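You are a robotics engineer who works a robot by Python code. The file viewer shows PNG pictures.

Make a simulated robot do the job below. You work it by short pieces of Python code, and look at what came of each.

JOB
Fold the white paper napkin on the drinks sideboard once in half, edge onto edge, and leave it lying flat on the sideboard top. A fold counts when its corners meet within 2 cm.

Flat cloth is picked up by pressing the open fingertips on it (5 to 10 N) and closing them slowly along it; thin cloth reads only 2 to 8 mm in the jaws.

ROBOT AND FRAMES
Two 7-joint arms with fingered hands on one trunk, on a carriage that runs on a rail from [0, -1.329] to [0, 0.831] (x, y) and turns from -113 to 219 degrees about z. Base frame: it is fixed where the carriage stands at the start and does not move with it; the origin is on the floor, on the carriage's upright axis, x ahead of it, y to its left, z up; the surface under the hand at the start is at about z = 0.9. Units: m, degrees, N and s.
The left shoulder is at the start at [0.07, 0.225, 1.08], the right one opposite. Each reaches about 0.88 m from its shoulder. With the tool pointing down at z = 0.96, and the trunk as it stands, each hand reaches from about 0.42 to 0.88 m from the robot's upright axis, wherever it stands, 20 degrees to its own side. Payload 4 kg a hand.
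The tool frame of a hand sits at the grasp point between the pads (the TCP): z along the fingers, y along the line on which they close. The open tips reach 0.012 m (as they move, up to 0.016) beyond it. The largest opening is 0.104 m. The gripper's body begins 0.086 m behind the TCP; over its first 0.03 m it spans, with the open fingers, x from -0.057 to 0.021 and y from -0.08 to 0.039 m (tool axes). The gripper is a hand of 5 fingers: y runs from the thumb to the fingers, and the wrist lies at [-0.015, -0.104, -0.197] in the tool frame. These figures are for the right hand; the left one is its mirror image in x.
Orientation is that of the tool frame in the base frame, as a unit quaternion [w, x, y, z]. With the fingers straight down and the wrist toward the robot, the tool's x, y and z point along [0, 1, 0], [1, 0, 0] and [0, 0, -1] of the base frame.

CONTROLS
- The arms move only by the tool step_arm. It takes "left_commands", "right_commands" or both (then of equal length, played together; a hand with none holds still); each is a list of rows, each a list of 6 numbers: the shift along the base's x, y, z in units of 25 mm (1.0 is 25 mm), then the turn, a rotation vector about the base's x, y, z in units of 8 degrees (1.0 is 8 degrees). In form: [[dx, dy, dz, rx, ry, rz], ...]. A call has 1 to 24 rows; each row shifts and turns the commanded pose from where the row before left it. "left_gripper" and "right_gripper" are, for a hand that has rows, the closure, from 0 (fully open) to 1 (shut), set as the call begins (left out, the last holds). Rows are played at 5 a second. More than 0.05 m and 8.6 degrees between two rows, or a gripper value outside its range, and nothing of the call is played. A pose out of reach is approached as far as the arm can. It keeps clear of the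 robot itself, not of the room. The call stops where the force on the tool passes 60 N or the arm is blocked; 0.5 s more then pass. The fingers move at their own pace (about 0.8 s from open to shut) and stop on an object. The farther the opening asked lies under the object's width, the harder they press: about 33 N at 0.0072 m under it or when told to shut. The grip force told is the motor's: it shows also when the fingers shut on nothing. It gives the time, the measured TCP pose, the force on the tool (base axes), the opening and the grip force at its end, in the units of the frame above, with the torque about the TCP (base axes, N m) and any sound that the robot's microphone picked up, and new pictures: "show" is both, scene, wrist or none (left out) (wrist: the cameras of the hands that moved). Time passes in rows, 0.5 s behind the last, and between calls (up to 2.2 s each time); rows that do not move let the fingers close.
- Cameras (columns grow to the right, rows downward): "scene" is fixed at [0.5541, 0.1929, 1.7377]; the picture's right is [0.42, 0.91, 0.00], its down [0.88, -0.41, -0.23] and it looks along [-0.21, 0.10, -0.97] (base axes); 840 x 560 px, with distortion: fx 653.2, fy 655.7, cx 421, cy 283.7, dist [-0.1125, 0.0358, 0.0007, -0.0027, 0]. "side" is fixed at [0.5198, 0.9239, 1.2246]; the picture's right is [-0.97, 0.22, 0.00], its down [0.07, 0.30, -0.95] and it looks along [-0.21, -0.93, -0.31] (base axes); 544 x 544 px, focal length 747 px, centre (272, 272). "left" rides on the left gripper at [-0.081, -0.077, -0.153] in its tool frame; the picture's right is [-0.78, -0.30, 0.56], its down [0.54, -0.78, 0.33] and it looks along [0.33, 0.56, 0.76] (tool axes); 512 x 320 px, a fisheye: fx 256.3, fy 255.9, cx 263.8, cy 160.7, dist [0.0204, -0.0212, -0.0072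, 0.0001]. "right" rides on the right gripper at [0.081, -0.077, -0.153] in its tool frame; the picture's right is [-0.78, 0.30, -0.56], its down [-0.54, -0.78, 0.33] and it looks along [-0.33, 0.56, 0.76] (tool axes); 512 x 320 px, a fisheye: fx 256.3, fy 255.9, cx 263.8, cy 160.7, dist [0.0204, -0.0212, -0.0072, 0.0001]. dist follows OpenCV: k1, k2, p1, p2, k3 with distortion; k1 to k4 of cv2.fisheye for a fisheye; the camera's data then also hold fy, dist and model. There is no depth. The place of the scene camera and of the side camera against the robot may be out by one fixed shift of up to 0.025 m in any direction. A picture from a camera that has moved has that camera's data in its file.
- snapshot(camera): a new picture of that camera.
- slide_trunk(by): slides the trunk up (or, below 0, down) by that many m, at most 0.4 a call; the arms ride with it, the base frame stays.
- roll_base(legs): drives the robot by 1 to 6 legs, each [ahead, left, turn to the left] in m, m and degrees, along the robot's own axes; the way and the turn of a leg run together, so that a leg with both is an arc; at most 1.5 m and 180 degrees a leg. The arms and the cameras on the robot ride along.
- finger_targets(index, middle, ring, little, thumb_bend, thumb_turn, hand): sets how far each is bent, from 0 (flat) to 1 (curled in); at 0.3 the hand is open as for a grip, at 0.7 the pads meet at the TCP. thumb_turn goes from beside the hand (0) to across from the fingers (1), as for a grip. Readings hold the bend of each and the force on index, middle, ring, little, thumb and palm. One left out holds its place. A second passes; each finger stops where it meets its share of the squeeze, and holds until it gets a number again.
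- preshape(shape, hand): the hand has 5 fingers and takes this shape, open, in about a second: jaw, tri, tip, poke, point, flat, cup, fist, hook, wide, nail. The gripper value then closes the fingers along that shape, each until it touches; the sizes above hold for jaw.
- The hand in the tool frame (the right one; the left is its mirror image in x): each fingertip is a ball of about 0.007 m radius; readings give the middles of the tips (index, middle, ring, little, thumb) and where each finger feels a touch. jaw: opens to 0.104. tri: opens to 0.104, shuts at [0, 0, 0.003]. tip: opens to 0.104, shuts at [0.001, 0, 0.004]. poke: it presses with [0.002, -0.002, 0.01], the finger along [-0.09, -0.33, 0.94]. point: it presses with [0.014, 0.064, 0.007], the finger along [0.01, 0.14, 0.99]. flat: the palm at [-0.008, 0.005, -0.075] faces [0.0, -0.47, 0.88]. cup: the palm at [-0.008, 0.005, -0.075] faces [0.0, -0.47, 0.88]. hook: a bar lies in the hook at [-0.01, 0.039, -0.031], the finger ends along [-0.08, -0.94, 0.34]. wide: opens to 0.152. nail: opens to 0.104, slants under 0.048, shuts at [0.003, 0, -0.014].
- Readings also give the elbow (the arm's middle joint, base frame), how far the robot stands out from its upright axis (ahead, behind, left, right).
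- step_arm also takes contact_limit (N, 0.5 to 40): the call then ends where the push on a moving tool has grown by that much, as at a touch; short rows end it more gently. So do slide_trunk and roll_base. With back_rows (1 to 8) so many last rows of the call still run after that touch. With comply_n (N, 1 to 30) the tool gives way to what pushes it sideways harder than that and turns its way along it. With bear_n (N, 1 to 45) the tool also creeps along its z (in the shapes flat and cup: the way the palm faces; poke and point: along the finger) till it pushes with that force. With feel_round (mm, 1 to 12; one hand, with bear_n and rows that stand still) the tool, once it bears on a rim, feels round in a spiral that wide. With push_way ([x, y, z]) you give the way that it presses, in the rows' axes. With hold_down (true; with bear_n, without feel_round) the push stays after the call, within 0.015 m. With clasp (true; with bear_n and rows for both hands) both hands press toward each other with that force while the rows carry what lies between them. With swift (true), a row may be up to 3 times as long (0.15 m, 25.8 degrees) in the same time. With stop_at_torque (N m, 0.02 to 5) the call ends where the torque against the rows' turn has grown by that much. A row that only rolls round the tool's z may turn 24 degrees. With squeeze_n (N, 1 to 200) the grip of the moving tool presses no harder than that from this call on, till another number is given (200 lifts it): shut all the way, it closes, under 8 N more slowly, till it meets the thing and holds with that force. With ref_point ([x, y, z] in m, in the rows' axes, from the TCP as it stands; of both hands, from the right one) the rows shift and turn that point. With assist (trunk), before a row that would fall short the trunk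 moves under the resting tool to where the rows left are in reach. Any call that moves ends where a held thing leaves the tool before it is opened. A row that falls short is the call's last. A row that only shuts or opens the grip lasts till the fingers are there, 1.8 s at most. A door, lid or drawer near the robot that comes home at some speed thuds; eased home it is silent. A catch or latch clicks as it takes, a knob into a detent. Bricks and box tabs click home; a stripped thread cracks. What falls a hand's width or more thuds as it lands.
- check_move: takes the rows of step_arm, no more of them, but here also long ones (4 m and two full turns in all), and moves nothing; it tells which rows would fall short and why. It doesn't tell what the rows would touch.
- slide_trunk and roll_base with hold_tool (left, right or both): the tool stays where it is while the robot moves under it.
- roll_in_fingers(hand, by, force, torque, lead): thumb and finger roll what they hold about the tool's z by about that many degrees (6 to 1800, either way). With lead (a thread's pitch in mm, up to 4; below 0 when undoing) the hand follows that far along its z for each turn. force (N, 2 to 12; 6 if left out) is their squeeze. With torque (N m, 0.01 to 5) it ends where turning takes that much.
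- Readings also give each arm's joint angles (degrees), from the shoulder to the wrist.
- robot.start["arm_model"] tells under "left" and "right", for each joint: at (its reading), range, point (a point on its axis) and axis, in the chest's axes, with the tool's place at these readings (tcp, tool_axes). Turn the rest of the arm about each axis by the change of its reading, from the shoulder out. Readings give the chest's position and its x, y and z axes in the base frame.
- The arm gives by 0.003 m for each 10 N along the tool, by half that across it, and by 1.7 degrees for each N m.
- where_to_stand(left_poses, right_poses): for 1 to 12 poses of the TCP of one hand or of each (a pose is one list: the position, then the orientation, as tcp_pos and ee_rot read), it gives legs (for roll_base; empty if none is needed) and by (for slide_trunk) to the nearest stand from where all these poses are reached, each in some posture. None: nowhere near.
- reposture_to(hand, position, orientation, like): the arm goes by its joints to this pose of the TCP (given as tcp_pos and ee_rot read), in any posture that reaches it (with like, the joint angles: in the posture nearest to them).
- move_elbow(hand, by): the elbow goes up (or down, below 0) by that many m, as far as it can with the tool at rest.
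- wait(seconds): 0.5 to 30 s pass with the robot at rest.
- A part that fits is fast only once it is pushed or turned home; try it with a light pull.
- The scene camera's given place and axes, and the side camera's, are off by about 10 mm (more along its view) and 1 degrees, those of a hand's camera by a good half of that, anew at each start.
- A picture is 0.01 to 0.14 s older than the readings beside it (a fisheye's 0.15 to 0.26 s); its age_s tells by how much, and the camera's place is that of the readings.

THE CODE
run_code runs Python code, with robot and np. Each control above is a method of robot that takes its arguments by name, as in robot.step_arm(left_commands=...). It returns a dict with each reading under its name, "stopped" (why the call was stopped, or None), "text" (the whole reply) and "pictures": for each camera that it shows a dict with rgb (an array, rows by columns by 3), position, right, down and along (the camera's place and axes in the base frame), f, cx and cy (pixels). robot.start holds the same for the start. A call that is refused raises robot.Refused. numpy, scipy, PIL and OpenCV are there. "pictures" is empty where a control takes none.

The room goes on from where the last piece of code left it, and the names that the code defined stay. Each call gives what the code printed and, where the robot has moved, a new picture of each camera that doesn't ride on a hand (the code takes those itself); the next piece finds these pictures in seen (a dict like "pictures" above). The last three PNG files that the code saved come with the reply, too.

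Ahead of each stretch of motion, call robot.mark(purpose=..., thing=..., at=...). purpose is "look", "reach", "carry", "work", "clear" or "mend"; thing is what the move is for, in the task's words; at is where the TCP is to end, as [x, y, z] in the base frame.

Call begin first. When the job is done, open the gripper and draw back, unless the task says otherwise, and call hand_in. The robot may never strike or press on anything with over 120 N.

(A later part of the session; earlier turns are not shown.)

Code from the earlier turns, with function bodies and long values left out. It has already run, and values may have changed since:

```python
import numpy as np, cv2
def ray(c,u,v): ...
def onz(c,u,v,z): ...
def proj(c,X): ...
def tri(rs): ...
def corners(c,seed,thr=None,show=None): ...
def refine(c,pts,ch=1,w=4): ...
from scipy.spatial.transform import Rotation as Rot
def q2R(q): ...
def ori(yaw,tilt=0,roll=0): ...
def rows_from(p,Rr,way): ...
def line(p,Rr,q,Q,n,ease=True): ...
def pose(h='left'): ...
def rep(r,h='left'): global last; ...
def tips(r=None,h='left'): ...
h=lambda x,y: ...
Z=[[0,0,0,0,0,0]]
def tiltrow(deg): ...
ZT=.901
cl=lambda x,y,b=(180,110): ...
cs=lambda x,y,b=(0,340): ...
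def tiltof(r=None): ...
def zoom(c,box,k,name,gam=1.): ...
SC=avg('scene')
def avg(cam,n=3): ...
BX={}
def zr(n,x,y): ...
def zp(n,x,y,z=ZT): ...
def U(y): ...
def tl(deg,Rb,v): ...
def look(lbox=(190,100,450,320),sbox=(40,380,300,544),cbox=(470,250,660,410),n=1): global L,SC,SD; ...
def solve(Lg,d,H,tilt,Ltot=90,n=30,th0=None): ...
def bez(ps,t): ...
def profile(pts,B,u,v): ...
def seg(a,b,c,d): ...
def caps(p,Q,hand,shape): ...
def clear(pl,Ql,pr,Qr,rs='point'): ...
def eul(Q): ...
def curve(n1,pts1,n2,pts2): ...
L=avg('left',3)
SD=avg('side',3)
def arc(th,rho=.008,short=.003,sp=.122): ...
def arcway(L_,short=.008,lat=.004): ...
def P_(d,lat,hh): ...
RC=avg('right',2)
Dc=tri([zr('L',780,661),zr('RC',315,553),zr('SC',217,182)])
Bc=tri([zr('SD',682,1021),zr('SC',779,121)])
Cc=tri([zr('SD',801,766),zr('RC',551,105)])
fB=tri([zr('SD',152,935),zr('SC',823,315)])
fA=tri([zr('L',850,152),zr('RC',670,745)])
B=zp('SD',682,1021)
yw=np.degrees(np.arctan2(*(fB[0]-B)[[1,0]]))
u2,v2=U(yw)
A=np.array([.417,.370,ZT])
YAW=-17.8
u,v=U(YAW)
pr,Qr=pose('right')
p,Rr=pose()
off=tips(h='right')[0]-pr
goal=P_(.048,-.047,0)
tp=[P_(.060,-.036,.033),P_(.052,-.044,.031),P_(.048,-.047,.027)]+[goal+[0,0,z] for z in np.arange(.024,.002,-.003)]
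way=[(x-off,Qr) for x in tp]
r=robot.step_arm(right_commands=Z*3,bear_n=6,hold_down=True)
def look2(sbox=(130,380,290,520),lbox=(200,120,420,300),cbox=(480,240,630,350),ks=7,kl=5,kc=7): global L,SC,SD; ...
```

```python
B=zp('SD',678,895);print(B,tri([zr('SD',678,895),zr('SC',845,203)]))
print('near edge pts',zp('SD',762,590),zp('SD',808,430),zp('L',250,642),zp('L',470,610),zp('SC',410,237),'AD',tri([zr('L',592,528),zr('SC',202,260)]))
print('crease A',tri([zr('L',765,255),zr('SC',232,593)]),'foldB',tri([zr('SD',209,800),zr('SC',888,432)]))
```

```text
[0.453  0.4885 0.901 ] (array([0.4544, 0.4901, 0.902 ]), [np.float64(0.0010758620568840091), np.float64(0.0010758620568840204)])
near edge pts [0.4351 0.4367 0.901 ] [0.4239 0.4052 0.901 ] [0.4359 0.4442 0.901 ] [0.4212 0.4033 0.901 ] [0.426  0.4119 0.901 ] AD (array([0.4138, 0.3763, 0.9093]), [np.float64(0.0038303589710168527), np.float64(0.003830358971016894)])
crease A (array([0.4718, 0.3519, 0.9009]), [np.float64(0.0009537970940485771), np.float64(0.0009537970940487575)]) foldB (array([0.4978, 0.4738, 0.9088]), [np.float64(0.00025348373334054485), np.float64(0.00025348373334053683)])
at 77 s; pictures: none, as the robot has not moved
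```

```python
YAW=-19.5;u,v=U(YAW);M=np.array([.4535,.489,ZT])-v*.0625
p,Rr=pose();pr,Qr=pose('right')
IDX=np.array([-.006,.008,.0035])
Qg=ori(YAW,-2,0)
i0=p+Rr.apply(IDX); i1=P_(.015,.002,.014)
print((i0-M)@u,(i0-M)@v)
rv=(Qg*Rr.inv()).as_rotvec();n=10;way=[]
for t in np.arange(1,n+1)/n:
    Q=Rot.from_rotvec(rv*t)*Rr; way.append((i0+(i1-i0)*t-Q.apply(IDX),Q))
    print(way[-1][0],(way[-1][0]+Q.apply([-.001,-.004,.002]))[2],clear(*way[-1],pr,Qr))
rows=rows_from(p,Rr,way)
c=robot.check_move(left_commands=rows)['text'];print(c)
if 'short' not in c:
    robot.mark(purpose="work",thing="white paper napkin: set its far edge square on the near edge",at=[float(x) for x in way[-1][0]-[0,0,.006]])
    r=robot.step_arm(left_commands=rows); rep(r); print(tips(),r['right_contact_force'])
    look2()
```

```text
0.0270684639648231 -0.006508602408788415
[0.4466 0.4221 0.9196] 0.9156312650470759 (0.03, 'index2', 'index')
[0.4458 0.4236 0.9196] 0.9157524897623378 (0.031, 'index2', 'index')
[0.4452 0.4251 0.9195] 0.9158933745557942 (0.032, 'index2', 'index')
[0.4445 0.4267 0.9195] 0.9160478997489205 (0.033, 'index2', 'index')
[0.444  0.4281 0.9194] 0.9162099516469248 (0.034, 'index2', 'index')
[0.4435 0.4296 0.9194] 0.9163733646773049 (0.036, 'index2', 'index')
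[0.443  0.4311 0.9193] 0.9165319638859731 (0.037, 'index2', 'index')
[0.4427 0.4325 0.9191] 0.9166796074980412 (0.038, 'index2', 'index')
[0.4423 0.4339 0.919 ] 0.9168102292499201 (0.038, 'index2', 'index')
[0.442  0.4352 0.9188] 0.9169178802009588 (0.038, 'index1', 'index')
every row is in reach
left fingertips at the last pose, as now bent (base frame): [[0.448, 0.427, 0.915], [0.453, 0.444, 0.916], [0.456, 0.461, 0.918], [0.463, 0.474, 0.931], [0.439, 0.436, 0.918]]
t 79.2 stopped None
  tcp_pos [0.4416, 0.4347, 0.9188]
  ee_rot [-0.015, 0.815, 0.579, -0.011]
  contact_force [1.0, -0.9, -0.1]
  torque [0.0, -0.06, -0.04]
  gripper_width 0.0047
  finger_force 6.8
  bend [0.7, 0.7, 0.71, 0.71, 0.72, 1.0]
  finger forces [0.0, 0.0, 0.1, 0.1, 0.0, 0.0]
  fingertips [[-0.006, 0.0083, 0.0039], [0.011, 0.0064, 0.0027], [0.0283, 0.004, -0.0004], [0.0438, 0.0061, -0.012], [0.0, -0.0044, 0.0013]]
  joint angles [-27.6, 79.0, 42.3, 115.5, 87.6, -72.1, -0.6]
[[0.4473 0.4263 0.9146]
 [0.4512 0.443  0.9159]
 [0.4547 0.4601 0.919 ]
 [0.4622 0.4739 0.9305]
 [0.4374 0.4362 0.9177]] [0.3, 0.7, 4.9]
at 79 s; pictures: scene, side, a.png, b.png, c.png
```

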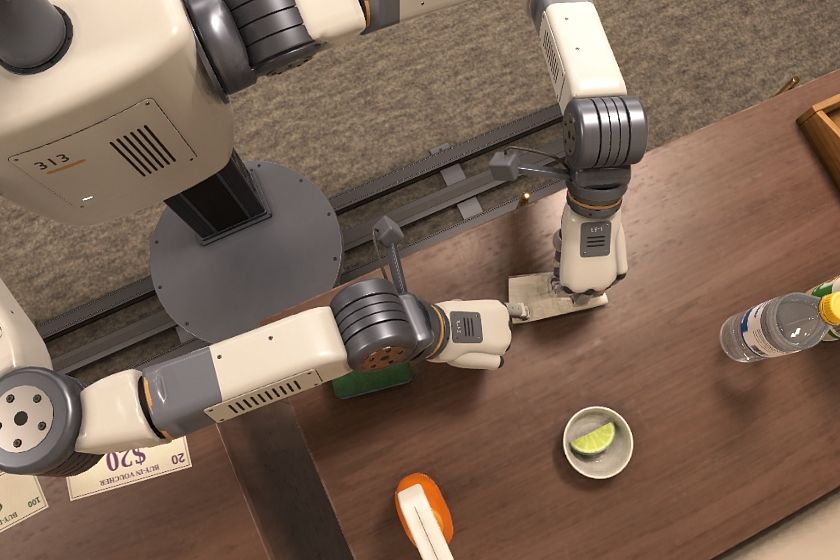

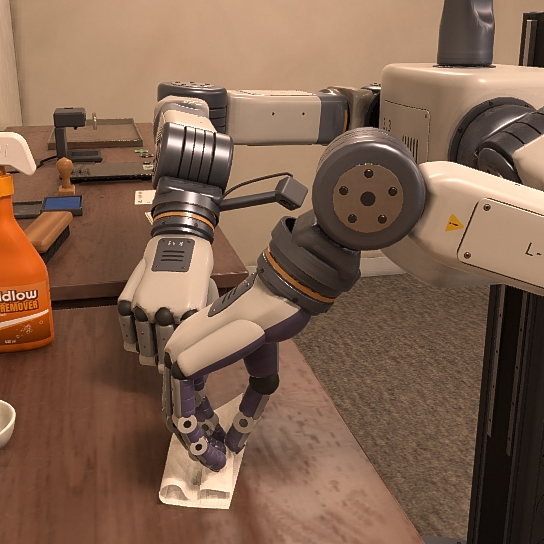

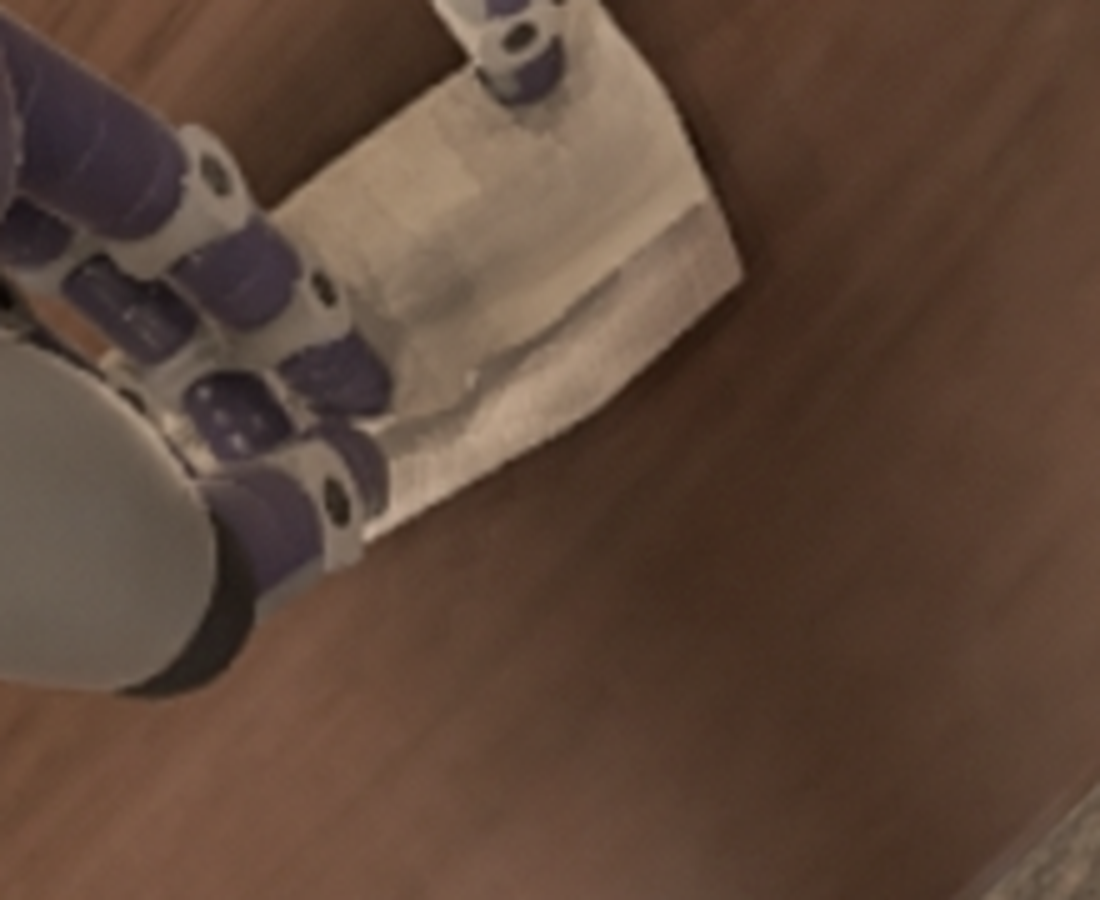

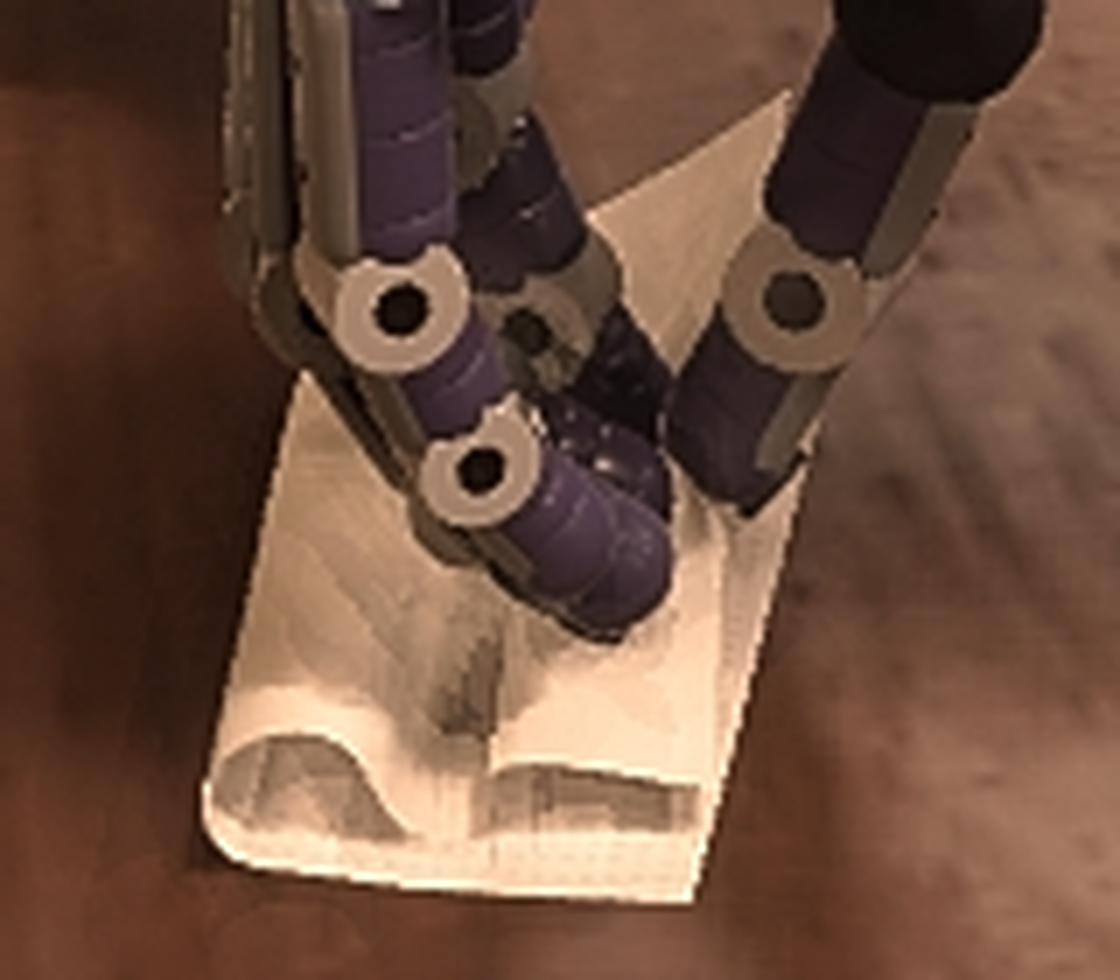

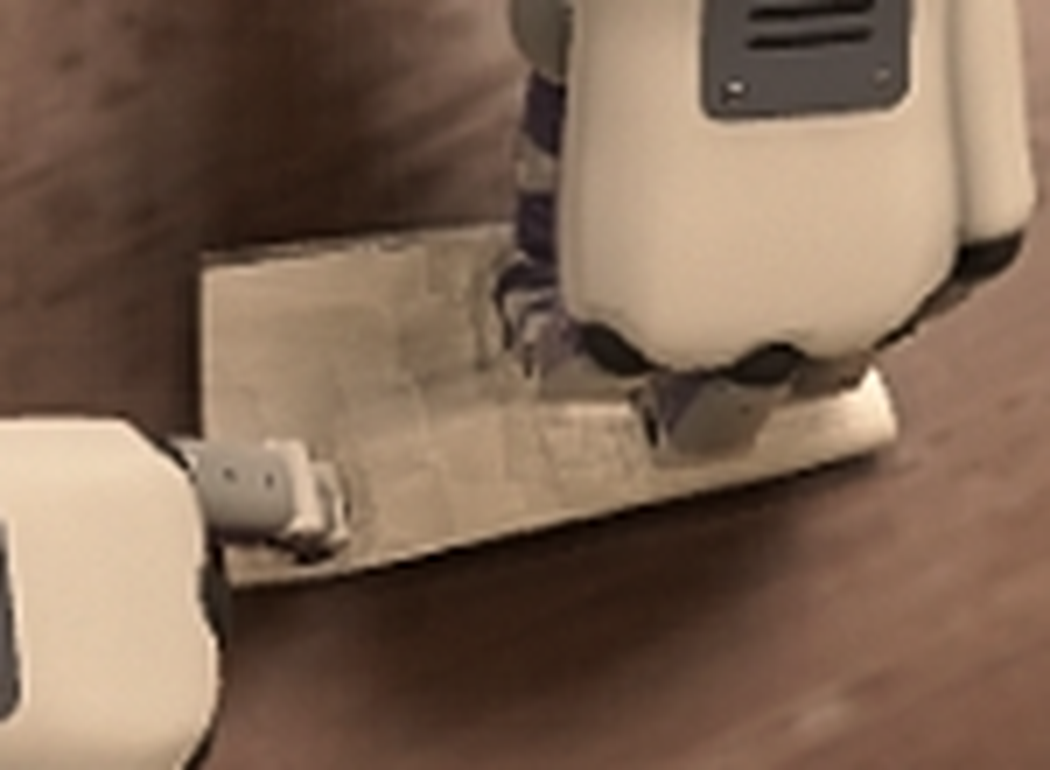

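```python
p,Rr=pose()
robot.mark(purpose="work",thing="white paper napkin: hold both edges down and set two fingers to smooth the fold",at=[float(p[0]),float(p[1]),.912])
r=robot.finger_targets(hand='left',ring=.59,little=.59); rep(r)
p,Rr=pose()
r=robot.step_arm(left_commands=rows_from(p,Rr,line(p,Rr,p-[0,0,.010],Rr,5,False)),contact_limit=2.5); rep(r)
r=robot.step_arm(left_commands=Z*3,bear_n=4); rep(r); print(tips(),r['right_contact_force'])
look2()
```

```text
t 80.5 stopped None
  tcp_pos [0.4422, 0.4355, 0.9187]
  ee_rot [-0.014, 0.815, 0.579, -0.01]
  contact_force [0.7, -1.5, 0.0]
  torque [-0.01, -0.06, 0.05]
  gripper_width 0.0
  finger_force 0.0
  bend [0.7, 0.7, 0.7, 0.67, 0.72, 1.0]
  finger forces [0.0, 0.0, 0.0, 0.0, 0.0, 0.0]
  fingertips [[-0.006, 0.0083, 0.0039], [0.011, 0.0064, 0.0027], [0.0264, 0.0068, -0.0009], [0.0426, 0.0133, -0.0119], [0.0, -0.0044, 0.0013]]
  joint angles [-27.6, 79.1, 42.3, 115.4, 87.5, -71.9, -0.5]
t 82.2 stopped stopped in row 5 (left hand): the force on the tool changed by as much as was asked; the commanded pose now lies on the row's line, as far along as the tool got
  tcp_pos [0.4427, 0.436, 0.9117]
  ee_rot [-0.014, 0.815, 0.579, -0.01]
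  contact_force [0.7, -0.8, 2.4]
  torque [-0.02, -0.04, 0.03]
  gripper_width 0.0
  finger_force 0.1
  bend [0.7, 0.7, 0.6, 0.59, 0.74, 1.0]
  finger forces [0.1, 0.0, 0.0, 0.0, 0.0, 0.0]
  fingertips [[-0.006, 0.0083, 0.0039], [0.0105, 0.0067, 0.0019], [0.0271, 0.02, 0.0002], [0.0422, 0.0238, -0.0118], [0.0, -0.0044, 0.0013]]
  joint angles [-27.9, 78.4, 41.6, 115.6, 86.8, -71.2, -0.8]
t 83.3 stopped None
  tcp_pos [0.4427, 0.436, 0.9116]
  ee_rot [-0.014, 0.815, 0.579, -0.01]
  contact_force [1.2, -1.3, 3.0]
  torque [-0.02, -0.05, 0.03]
  gripper_width 0.0
  finger_force 0.1
  bend [0.7, 0.71, 0.6, 0.59, 0.75, 1.0]
  finger forces [0.0, 0.0, 0.0, 0.0, 0.1, 0.1]
  fingertips [[-0.006, 0.0083, 0.0039], [0.0105, 0.0067, 0.0019], [0.0265, 0.0207, 0.0004], [0.0422, 0.0238, -0.0118], [0.0, -0.0044, 0.0013]]
  joint angles [-27.9, 78.4, 41.6, 115.5, 86.8, -71.2, -0.9]
[[0.4484 0.4276 0.9074]
 [0.4524 0.4437 0.9095]
 [0.4709 0.4542 0.9105]
 [0.4794 0.4679 0.9226]
 [0.4385 0.4375 0.9105]] [0.1, 1.1, 7.1]
at 83 s; pictures: scene, side, a.png, b.png, c.png
```

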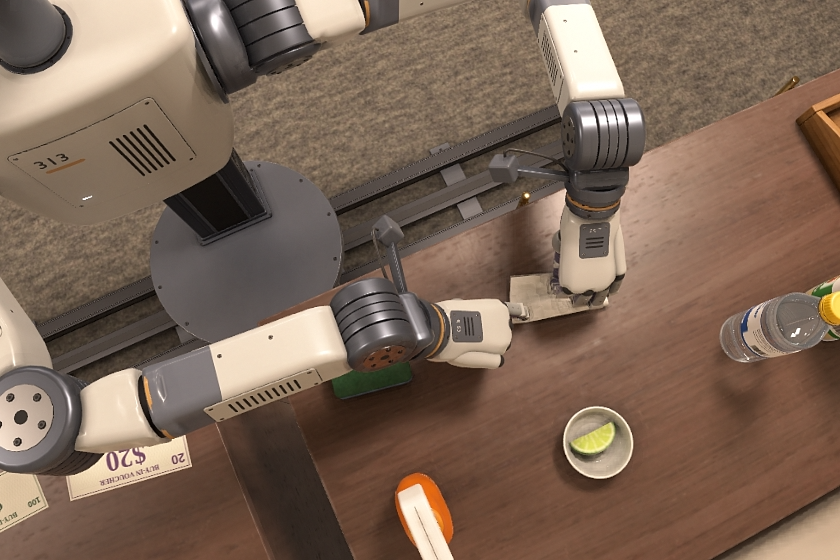

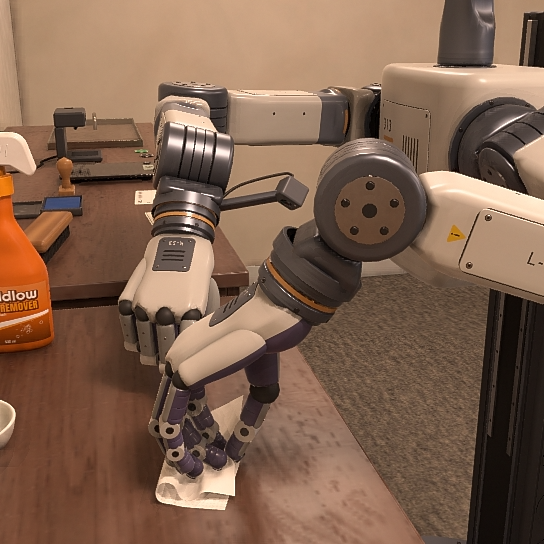

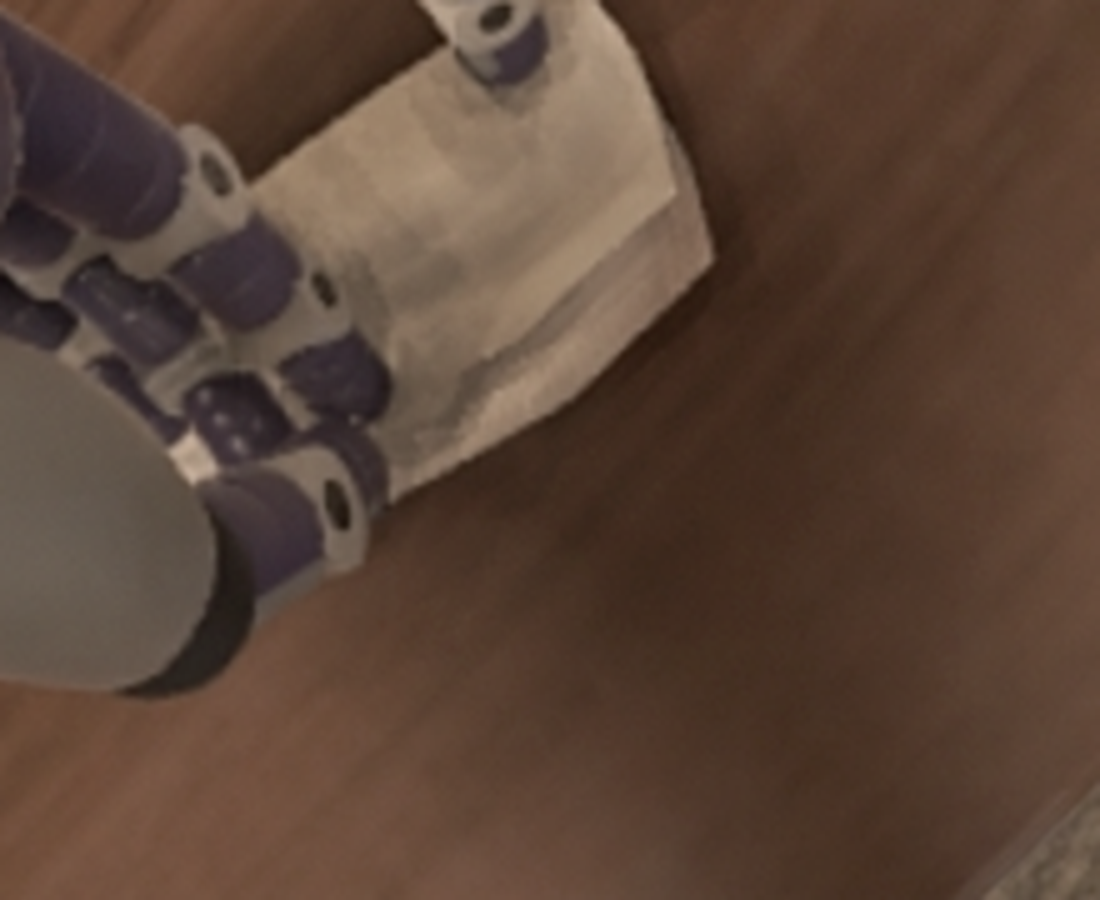

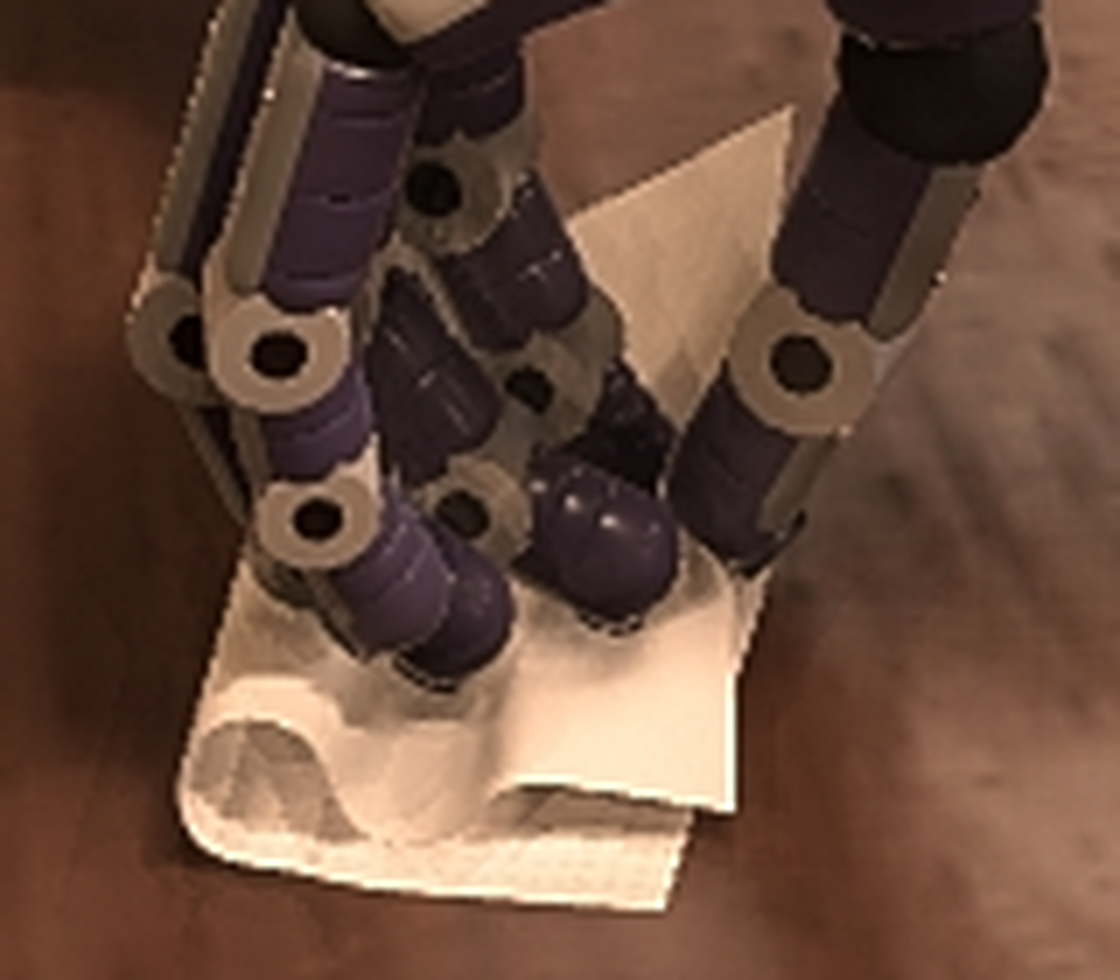

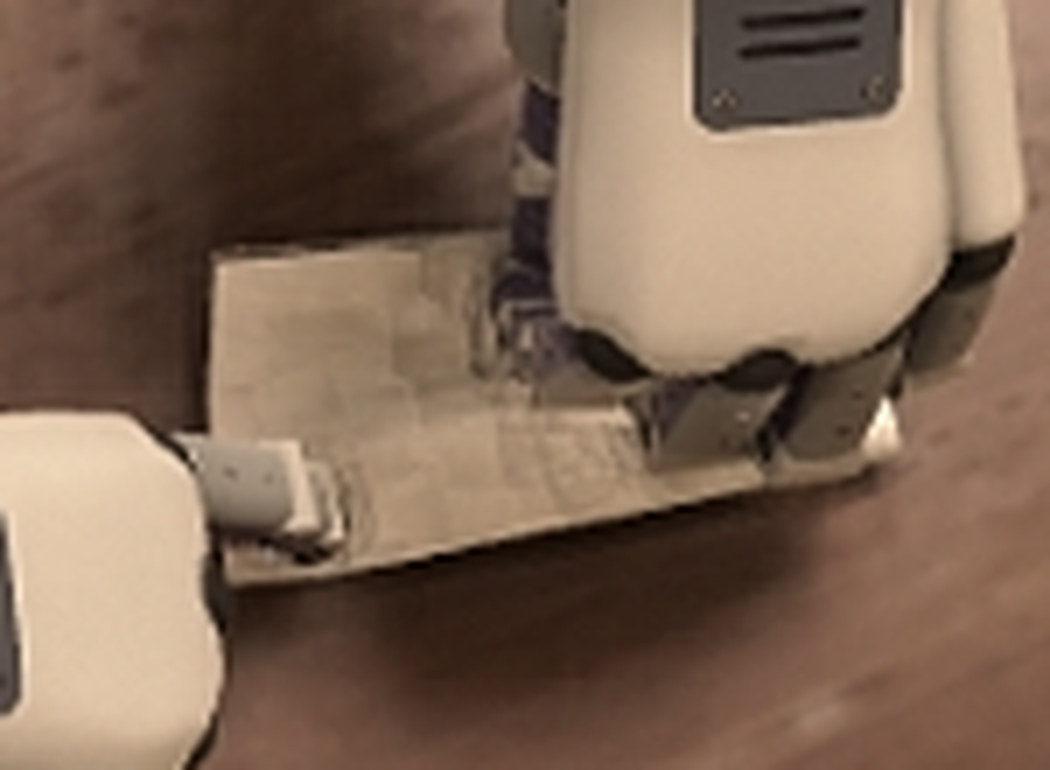

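```python
robot.mark(purpose="work",thing="smooth the white paper napkin toward its fold",at=[float(x) for x in pose()[0]])
r=robot.finger_targets(hand='left',ring=.38,little=.36); rep(r)
r=robot.wait(seconds=1.5); rep(r); print(tips(),[((x-M)@u,(x-M)@v) for x in tips()])
look2()
```

```text
t 84.5 stopped None
  tcp_pos [0.4427, 0.4363, 0.9116]
  ee_rot [-0.014, 0.815, 0.579, -0.01]
  contact_force [-0.7, -0.4, 3.8]
  torque [-0.03, -0.04, 0.0]
  gripper_width 0.0
  finger_force 0.0
  bend [0.7, 0.7, 0.52, 0.5, 0.74, 1.0]
  finger forces [0.1, 0.0, 0.1, 0.1, 0.1, 0.0]
  fingertips [[-0.006, 0.0083, 0.0039], [0.0105, 0.0067, 0.0019], [0.0256, 0.03, 0.0018], [0.04, 0.0362, -0.0126], [0.0, -0.0044, 0.0013]]
  joint angles [-27.9, 78.4, 41.6, 115.6, 86.8, -71.2, -0.8]
t 86.0 stopped None
  tcp_pos [0.443, 0.4361, 0.9116]
  ee_rot [-0.015, 0.814, 0.58, -0.009]
  contact_force [0.5, 2.1, 2.6]
  torque [-0.02, -0.07, 0.08]
  gripper_width 0.0
  finger_force 0.0
  bend [0.7, 0.7, 0.5, 0.46, 0.74, 1.0]
  finger forces [0.0, 0.0, 0.1, 0.0, 0.0, 0.0]
  fingertips [[-0.006, 0.0083, 0.0039], [0.0105, 0.0074, 0.0031], [0.0258, 0.0334, 0.0015], [0.0408, 0.0419, -0.0136], [0.0, -0.0044, 0.0013]]
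  joint angles [-27.8, 78.5, 41.5, 115.6, 86.7, -71.1, -0.6]
[[0.4488 0.4278 0.9074]
 [0.4533 0.4437 0.9083]
 [0.4829 0.4496 0.909 ]
 [0.4963 0.4608 0.9238]
 [0.4388 0.4376 0.9105]] [(np.float64(0.015965223666513033), np.float64(0.003203565972781592)), (np.float64(0.014967206043215971), np.float64(0.01969405095080805)), (np.float64(0.0408891304792566), np.float64(0.03519130649958754)), (np.float64(0.0497957447012826), np.float64(0.050219301462407155)), (np.float64(0.0033180818693279816), np.float64(0.009098378679963595))]
at 86 s; pictures: scene, side, a.png, b.png, c.png
```

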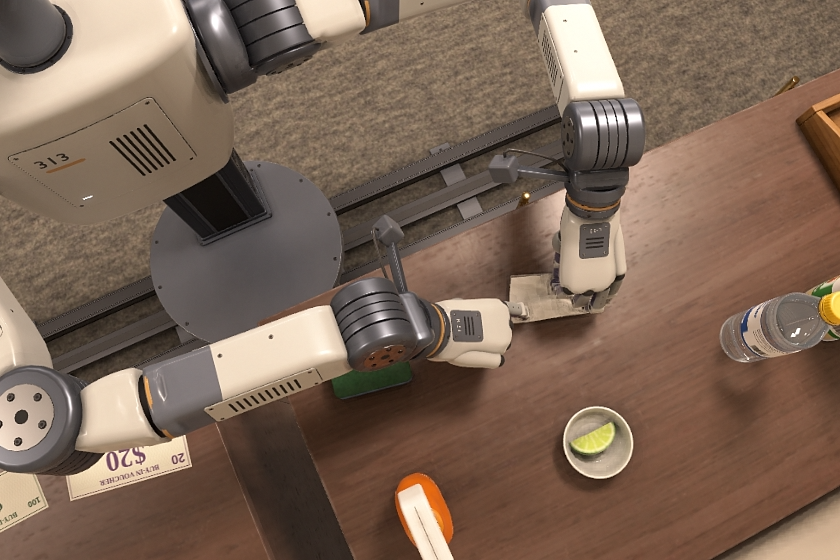

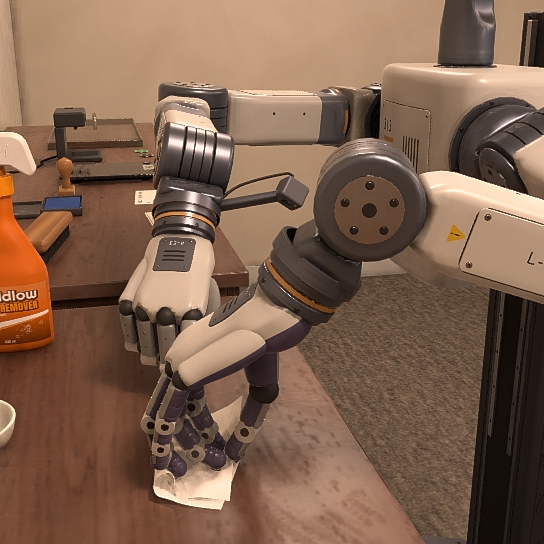

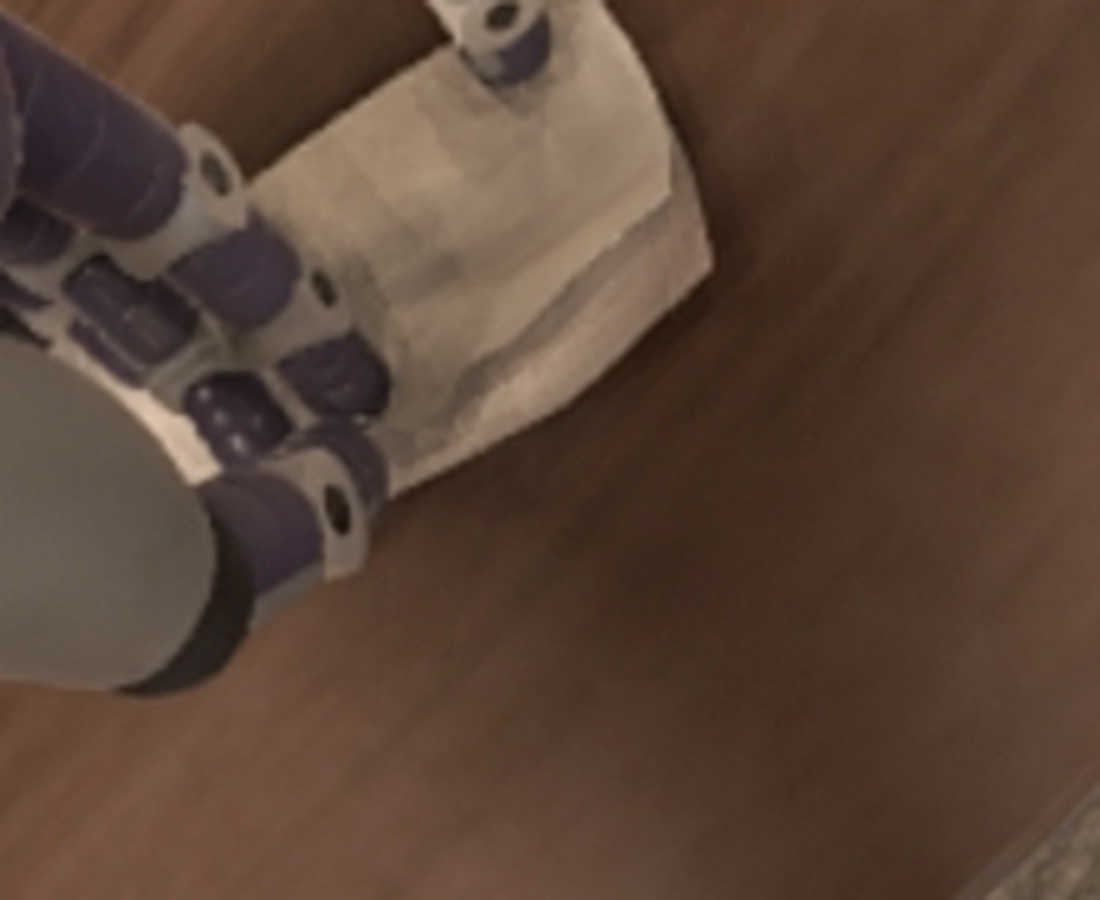

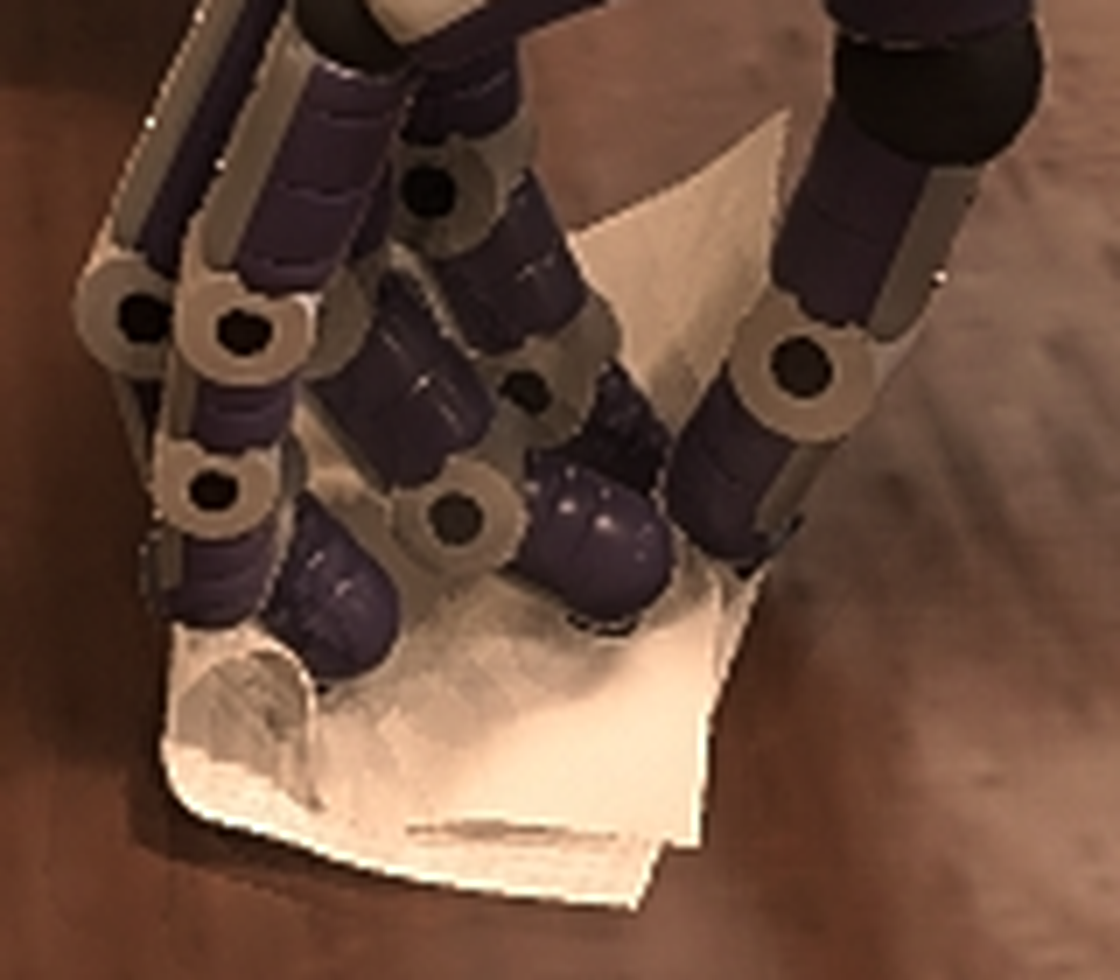

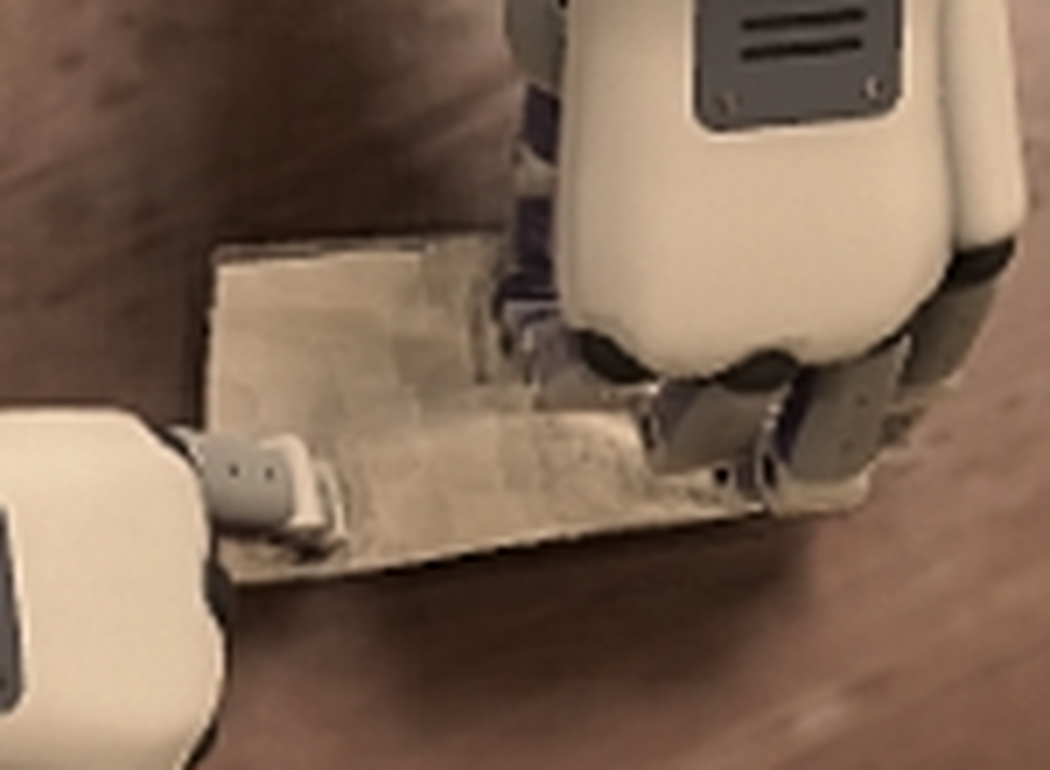

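```python
look2()
B=zp('SD',636,908);print(B,(B-M)@u,(B-M)@v)
Cc=zp('SD',698,846,.906);print(Cc,(Cc-M)@u,(Cc-M)@v)
profile([(636,908),(500,897),(400,878),(300,848),(200,815),(170,785),(165,745),(175,695),(205,660),(260,645),(302,670),(313,730),(320,805)],B,u,v)
RC=avg('right',2); zoom(RC,(150,20,350,180),6,'a.png',1.)
zoom(avg('side',3),(140,440,250,520),10,'b.png',1.5)
```

```text
[0.4574 0.4897 0.901 ] 0.0034630598269855027 0.06446579330046905
[0.4509 0.4881 0.906 ] -0.0021750682365921713 0.06075474381035876
[[ 0.   0.   0. ]
 [13.6  0.2 13.6]
 [23.6  1.5 23.7]
 [33.6  4.2 34.1]
 [43.6  7.2 44.5]
 [46.5 10.4 48.8]
 [46.8 15.  53.4]
 [45.5 20.8 59.3]
 [42.3 25.  64.6]
 [36.7 27.1 70.6]
 [32.6 24.6 75.4]
 [31.7 17.8 82.2]
 [31.4  9.3 90.7]]
at 86 s; pictures: c.png, a.png, b.png
```

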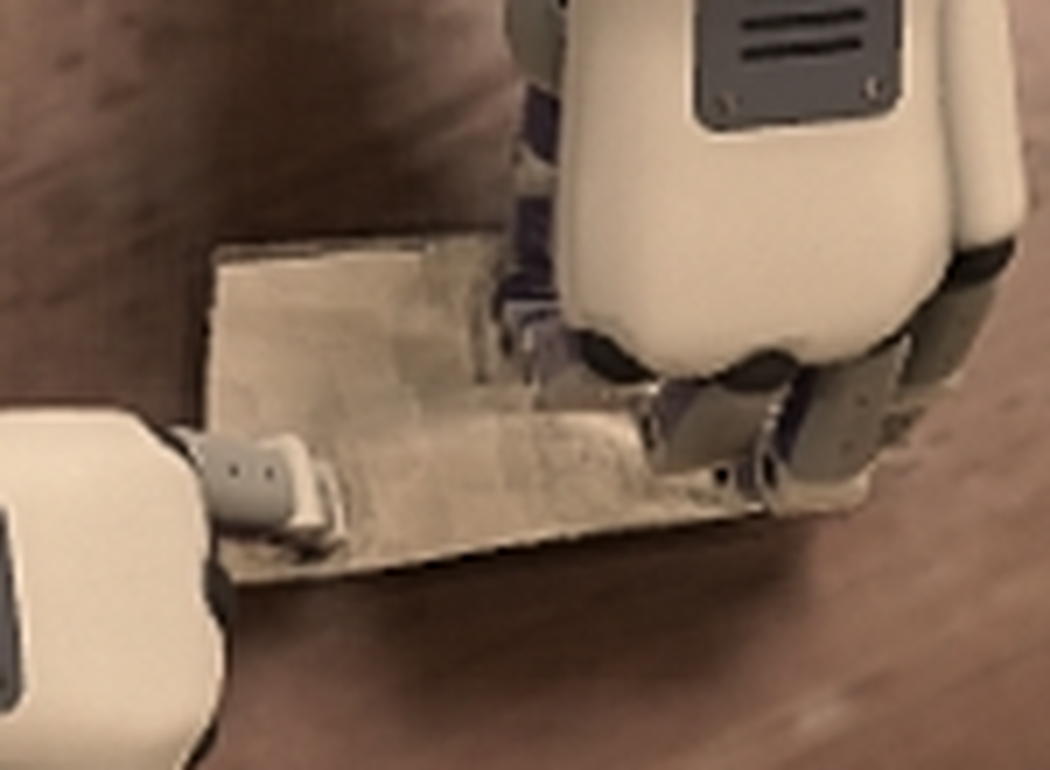

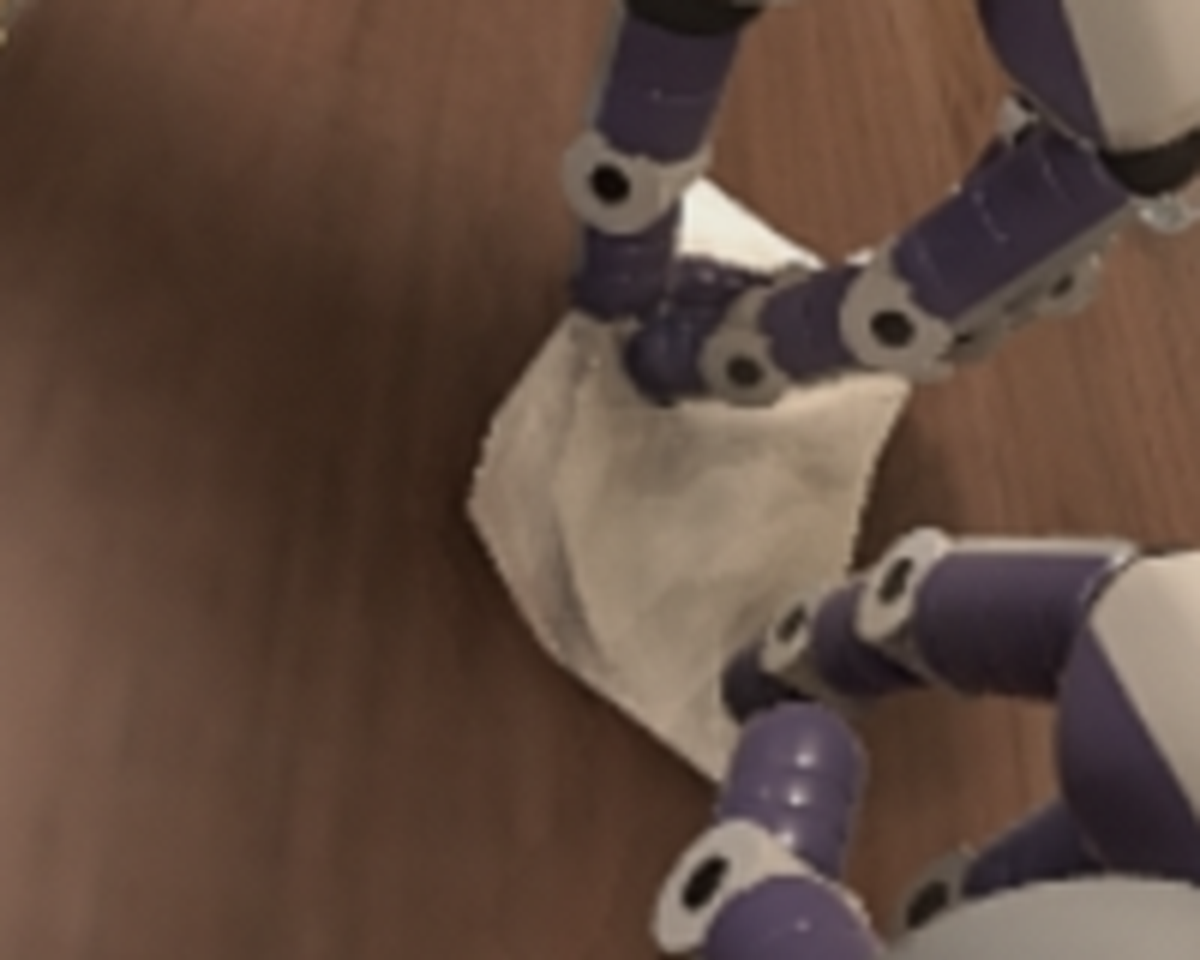

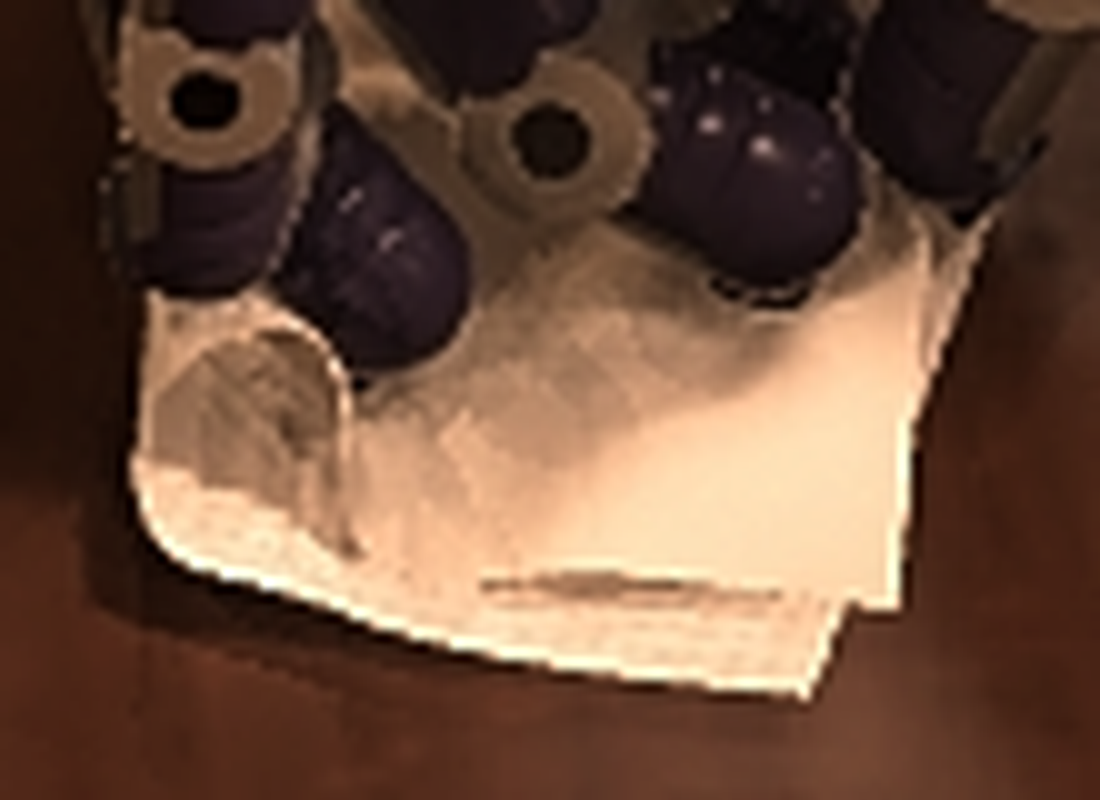

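```python
p,Rr=pose()
dR=Rot.from_rotvec(u*np.radians(1.3)-v*np.radians(.6))
i0=p+Rr.apply(IDX); Q=dR*Rr
rows=rows_from(p,Rr,[(i0-Q.apply(IDX),Q)])
r=robot.step_arm(left_commands=rows+Z*2,bear_n=6,squeeze_n=16); rep(r)
r=robot.finger_targets(hand='left',ring=.38,little=.34); rep(r); print(np.array([((x-M)@u,(x-M)@v,x[2]) for x in tips()]))
look2()
```

```text
t 87.1 stopped None
  tcp_pos [0.443, 0.4358, 0.9116]
  ee_rot [-0.017, 0.815, 0.579, 0.005]
  contact_force [0.9, 0.3, 7.0]
  torque [-0.05, -0.08, 0.05]
  gripper_width 0.0
  finger_force 0.2
  bend [0.7, 0.7, 0.42, 0.4, 0.73, 1.0]
  finger forces [0.3, 0.1, 0.0, 0.0, 0.0, 0.0]
  fingertips [[-0.006, 0.0083, 0.0039], [0.0105, 0.0074, 0.0031], [0.0272, 0.0438, 0.0006], [0.0417, 0.0481, -0.015], [0.0, -0.0044, 0.0013]]
  joint angles [-27.9, 77.8, 41.8, 116.8, 84.8, -70.9, -0.5]
t 88.1 stopped None
  tcp_pos [0.4431, 0.4357, 0.9115]
  ee_rot [-0.017, 0.815, 0.579, 0.005]
  contact_force [0.9, -0.1, 6.5]
  torque [-0.05, -0.1, 0.0]
  gripper_width 0.0
  finger_force 0.8
  bend [0.7, 0.7, 0.4, 0.39, 0.72, 1.0]
  finger forces [0.6, 0.1, 0.0, 0.0, 0.1, 0.1]
  fingertips [[-0.006, 0.0083, 0.0039], [0.0105, 0.0074, 0.0031], [0.0272, 0.0465, 0.0015], [0.0421, 0.0499, -0.0163], [0.0, -0.0044, 0.0013]]
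  joint angles [-27.9, 77.8, 41.8, 116.8, 84.9, -70.9, -0.5]
[[0.0162 0.0029 0.9073]
 [0.0153 0.0194 0.9085]
 [0.0543 0.0363 0.9097]
 [0.058  0.0507 0.9279]
 [0.0036 0.0088 0.9103]]
at 88 s; pictures: scene, side, a.png, b.png, c.png
```

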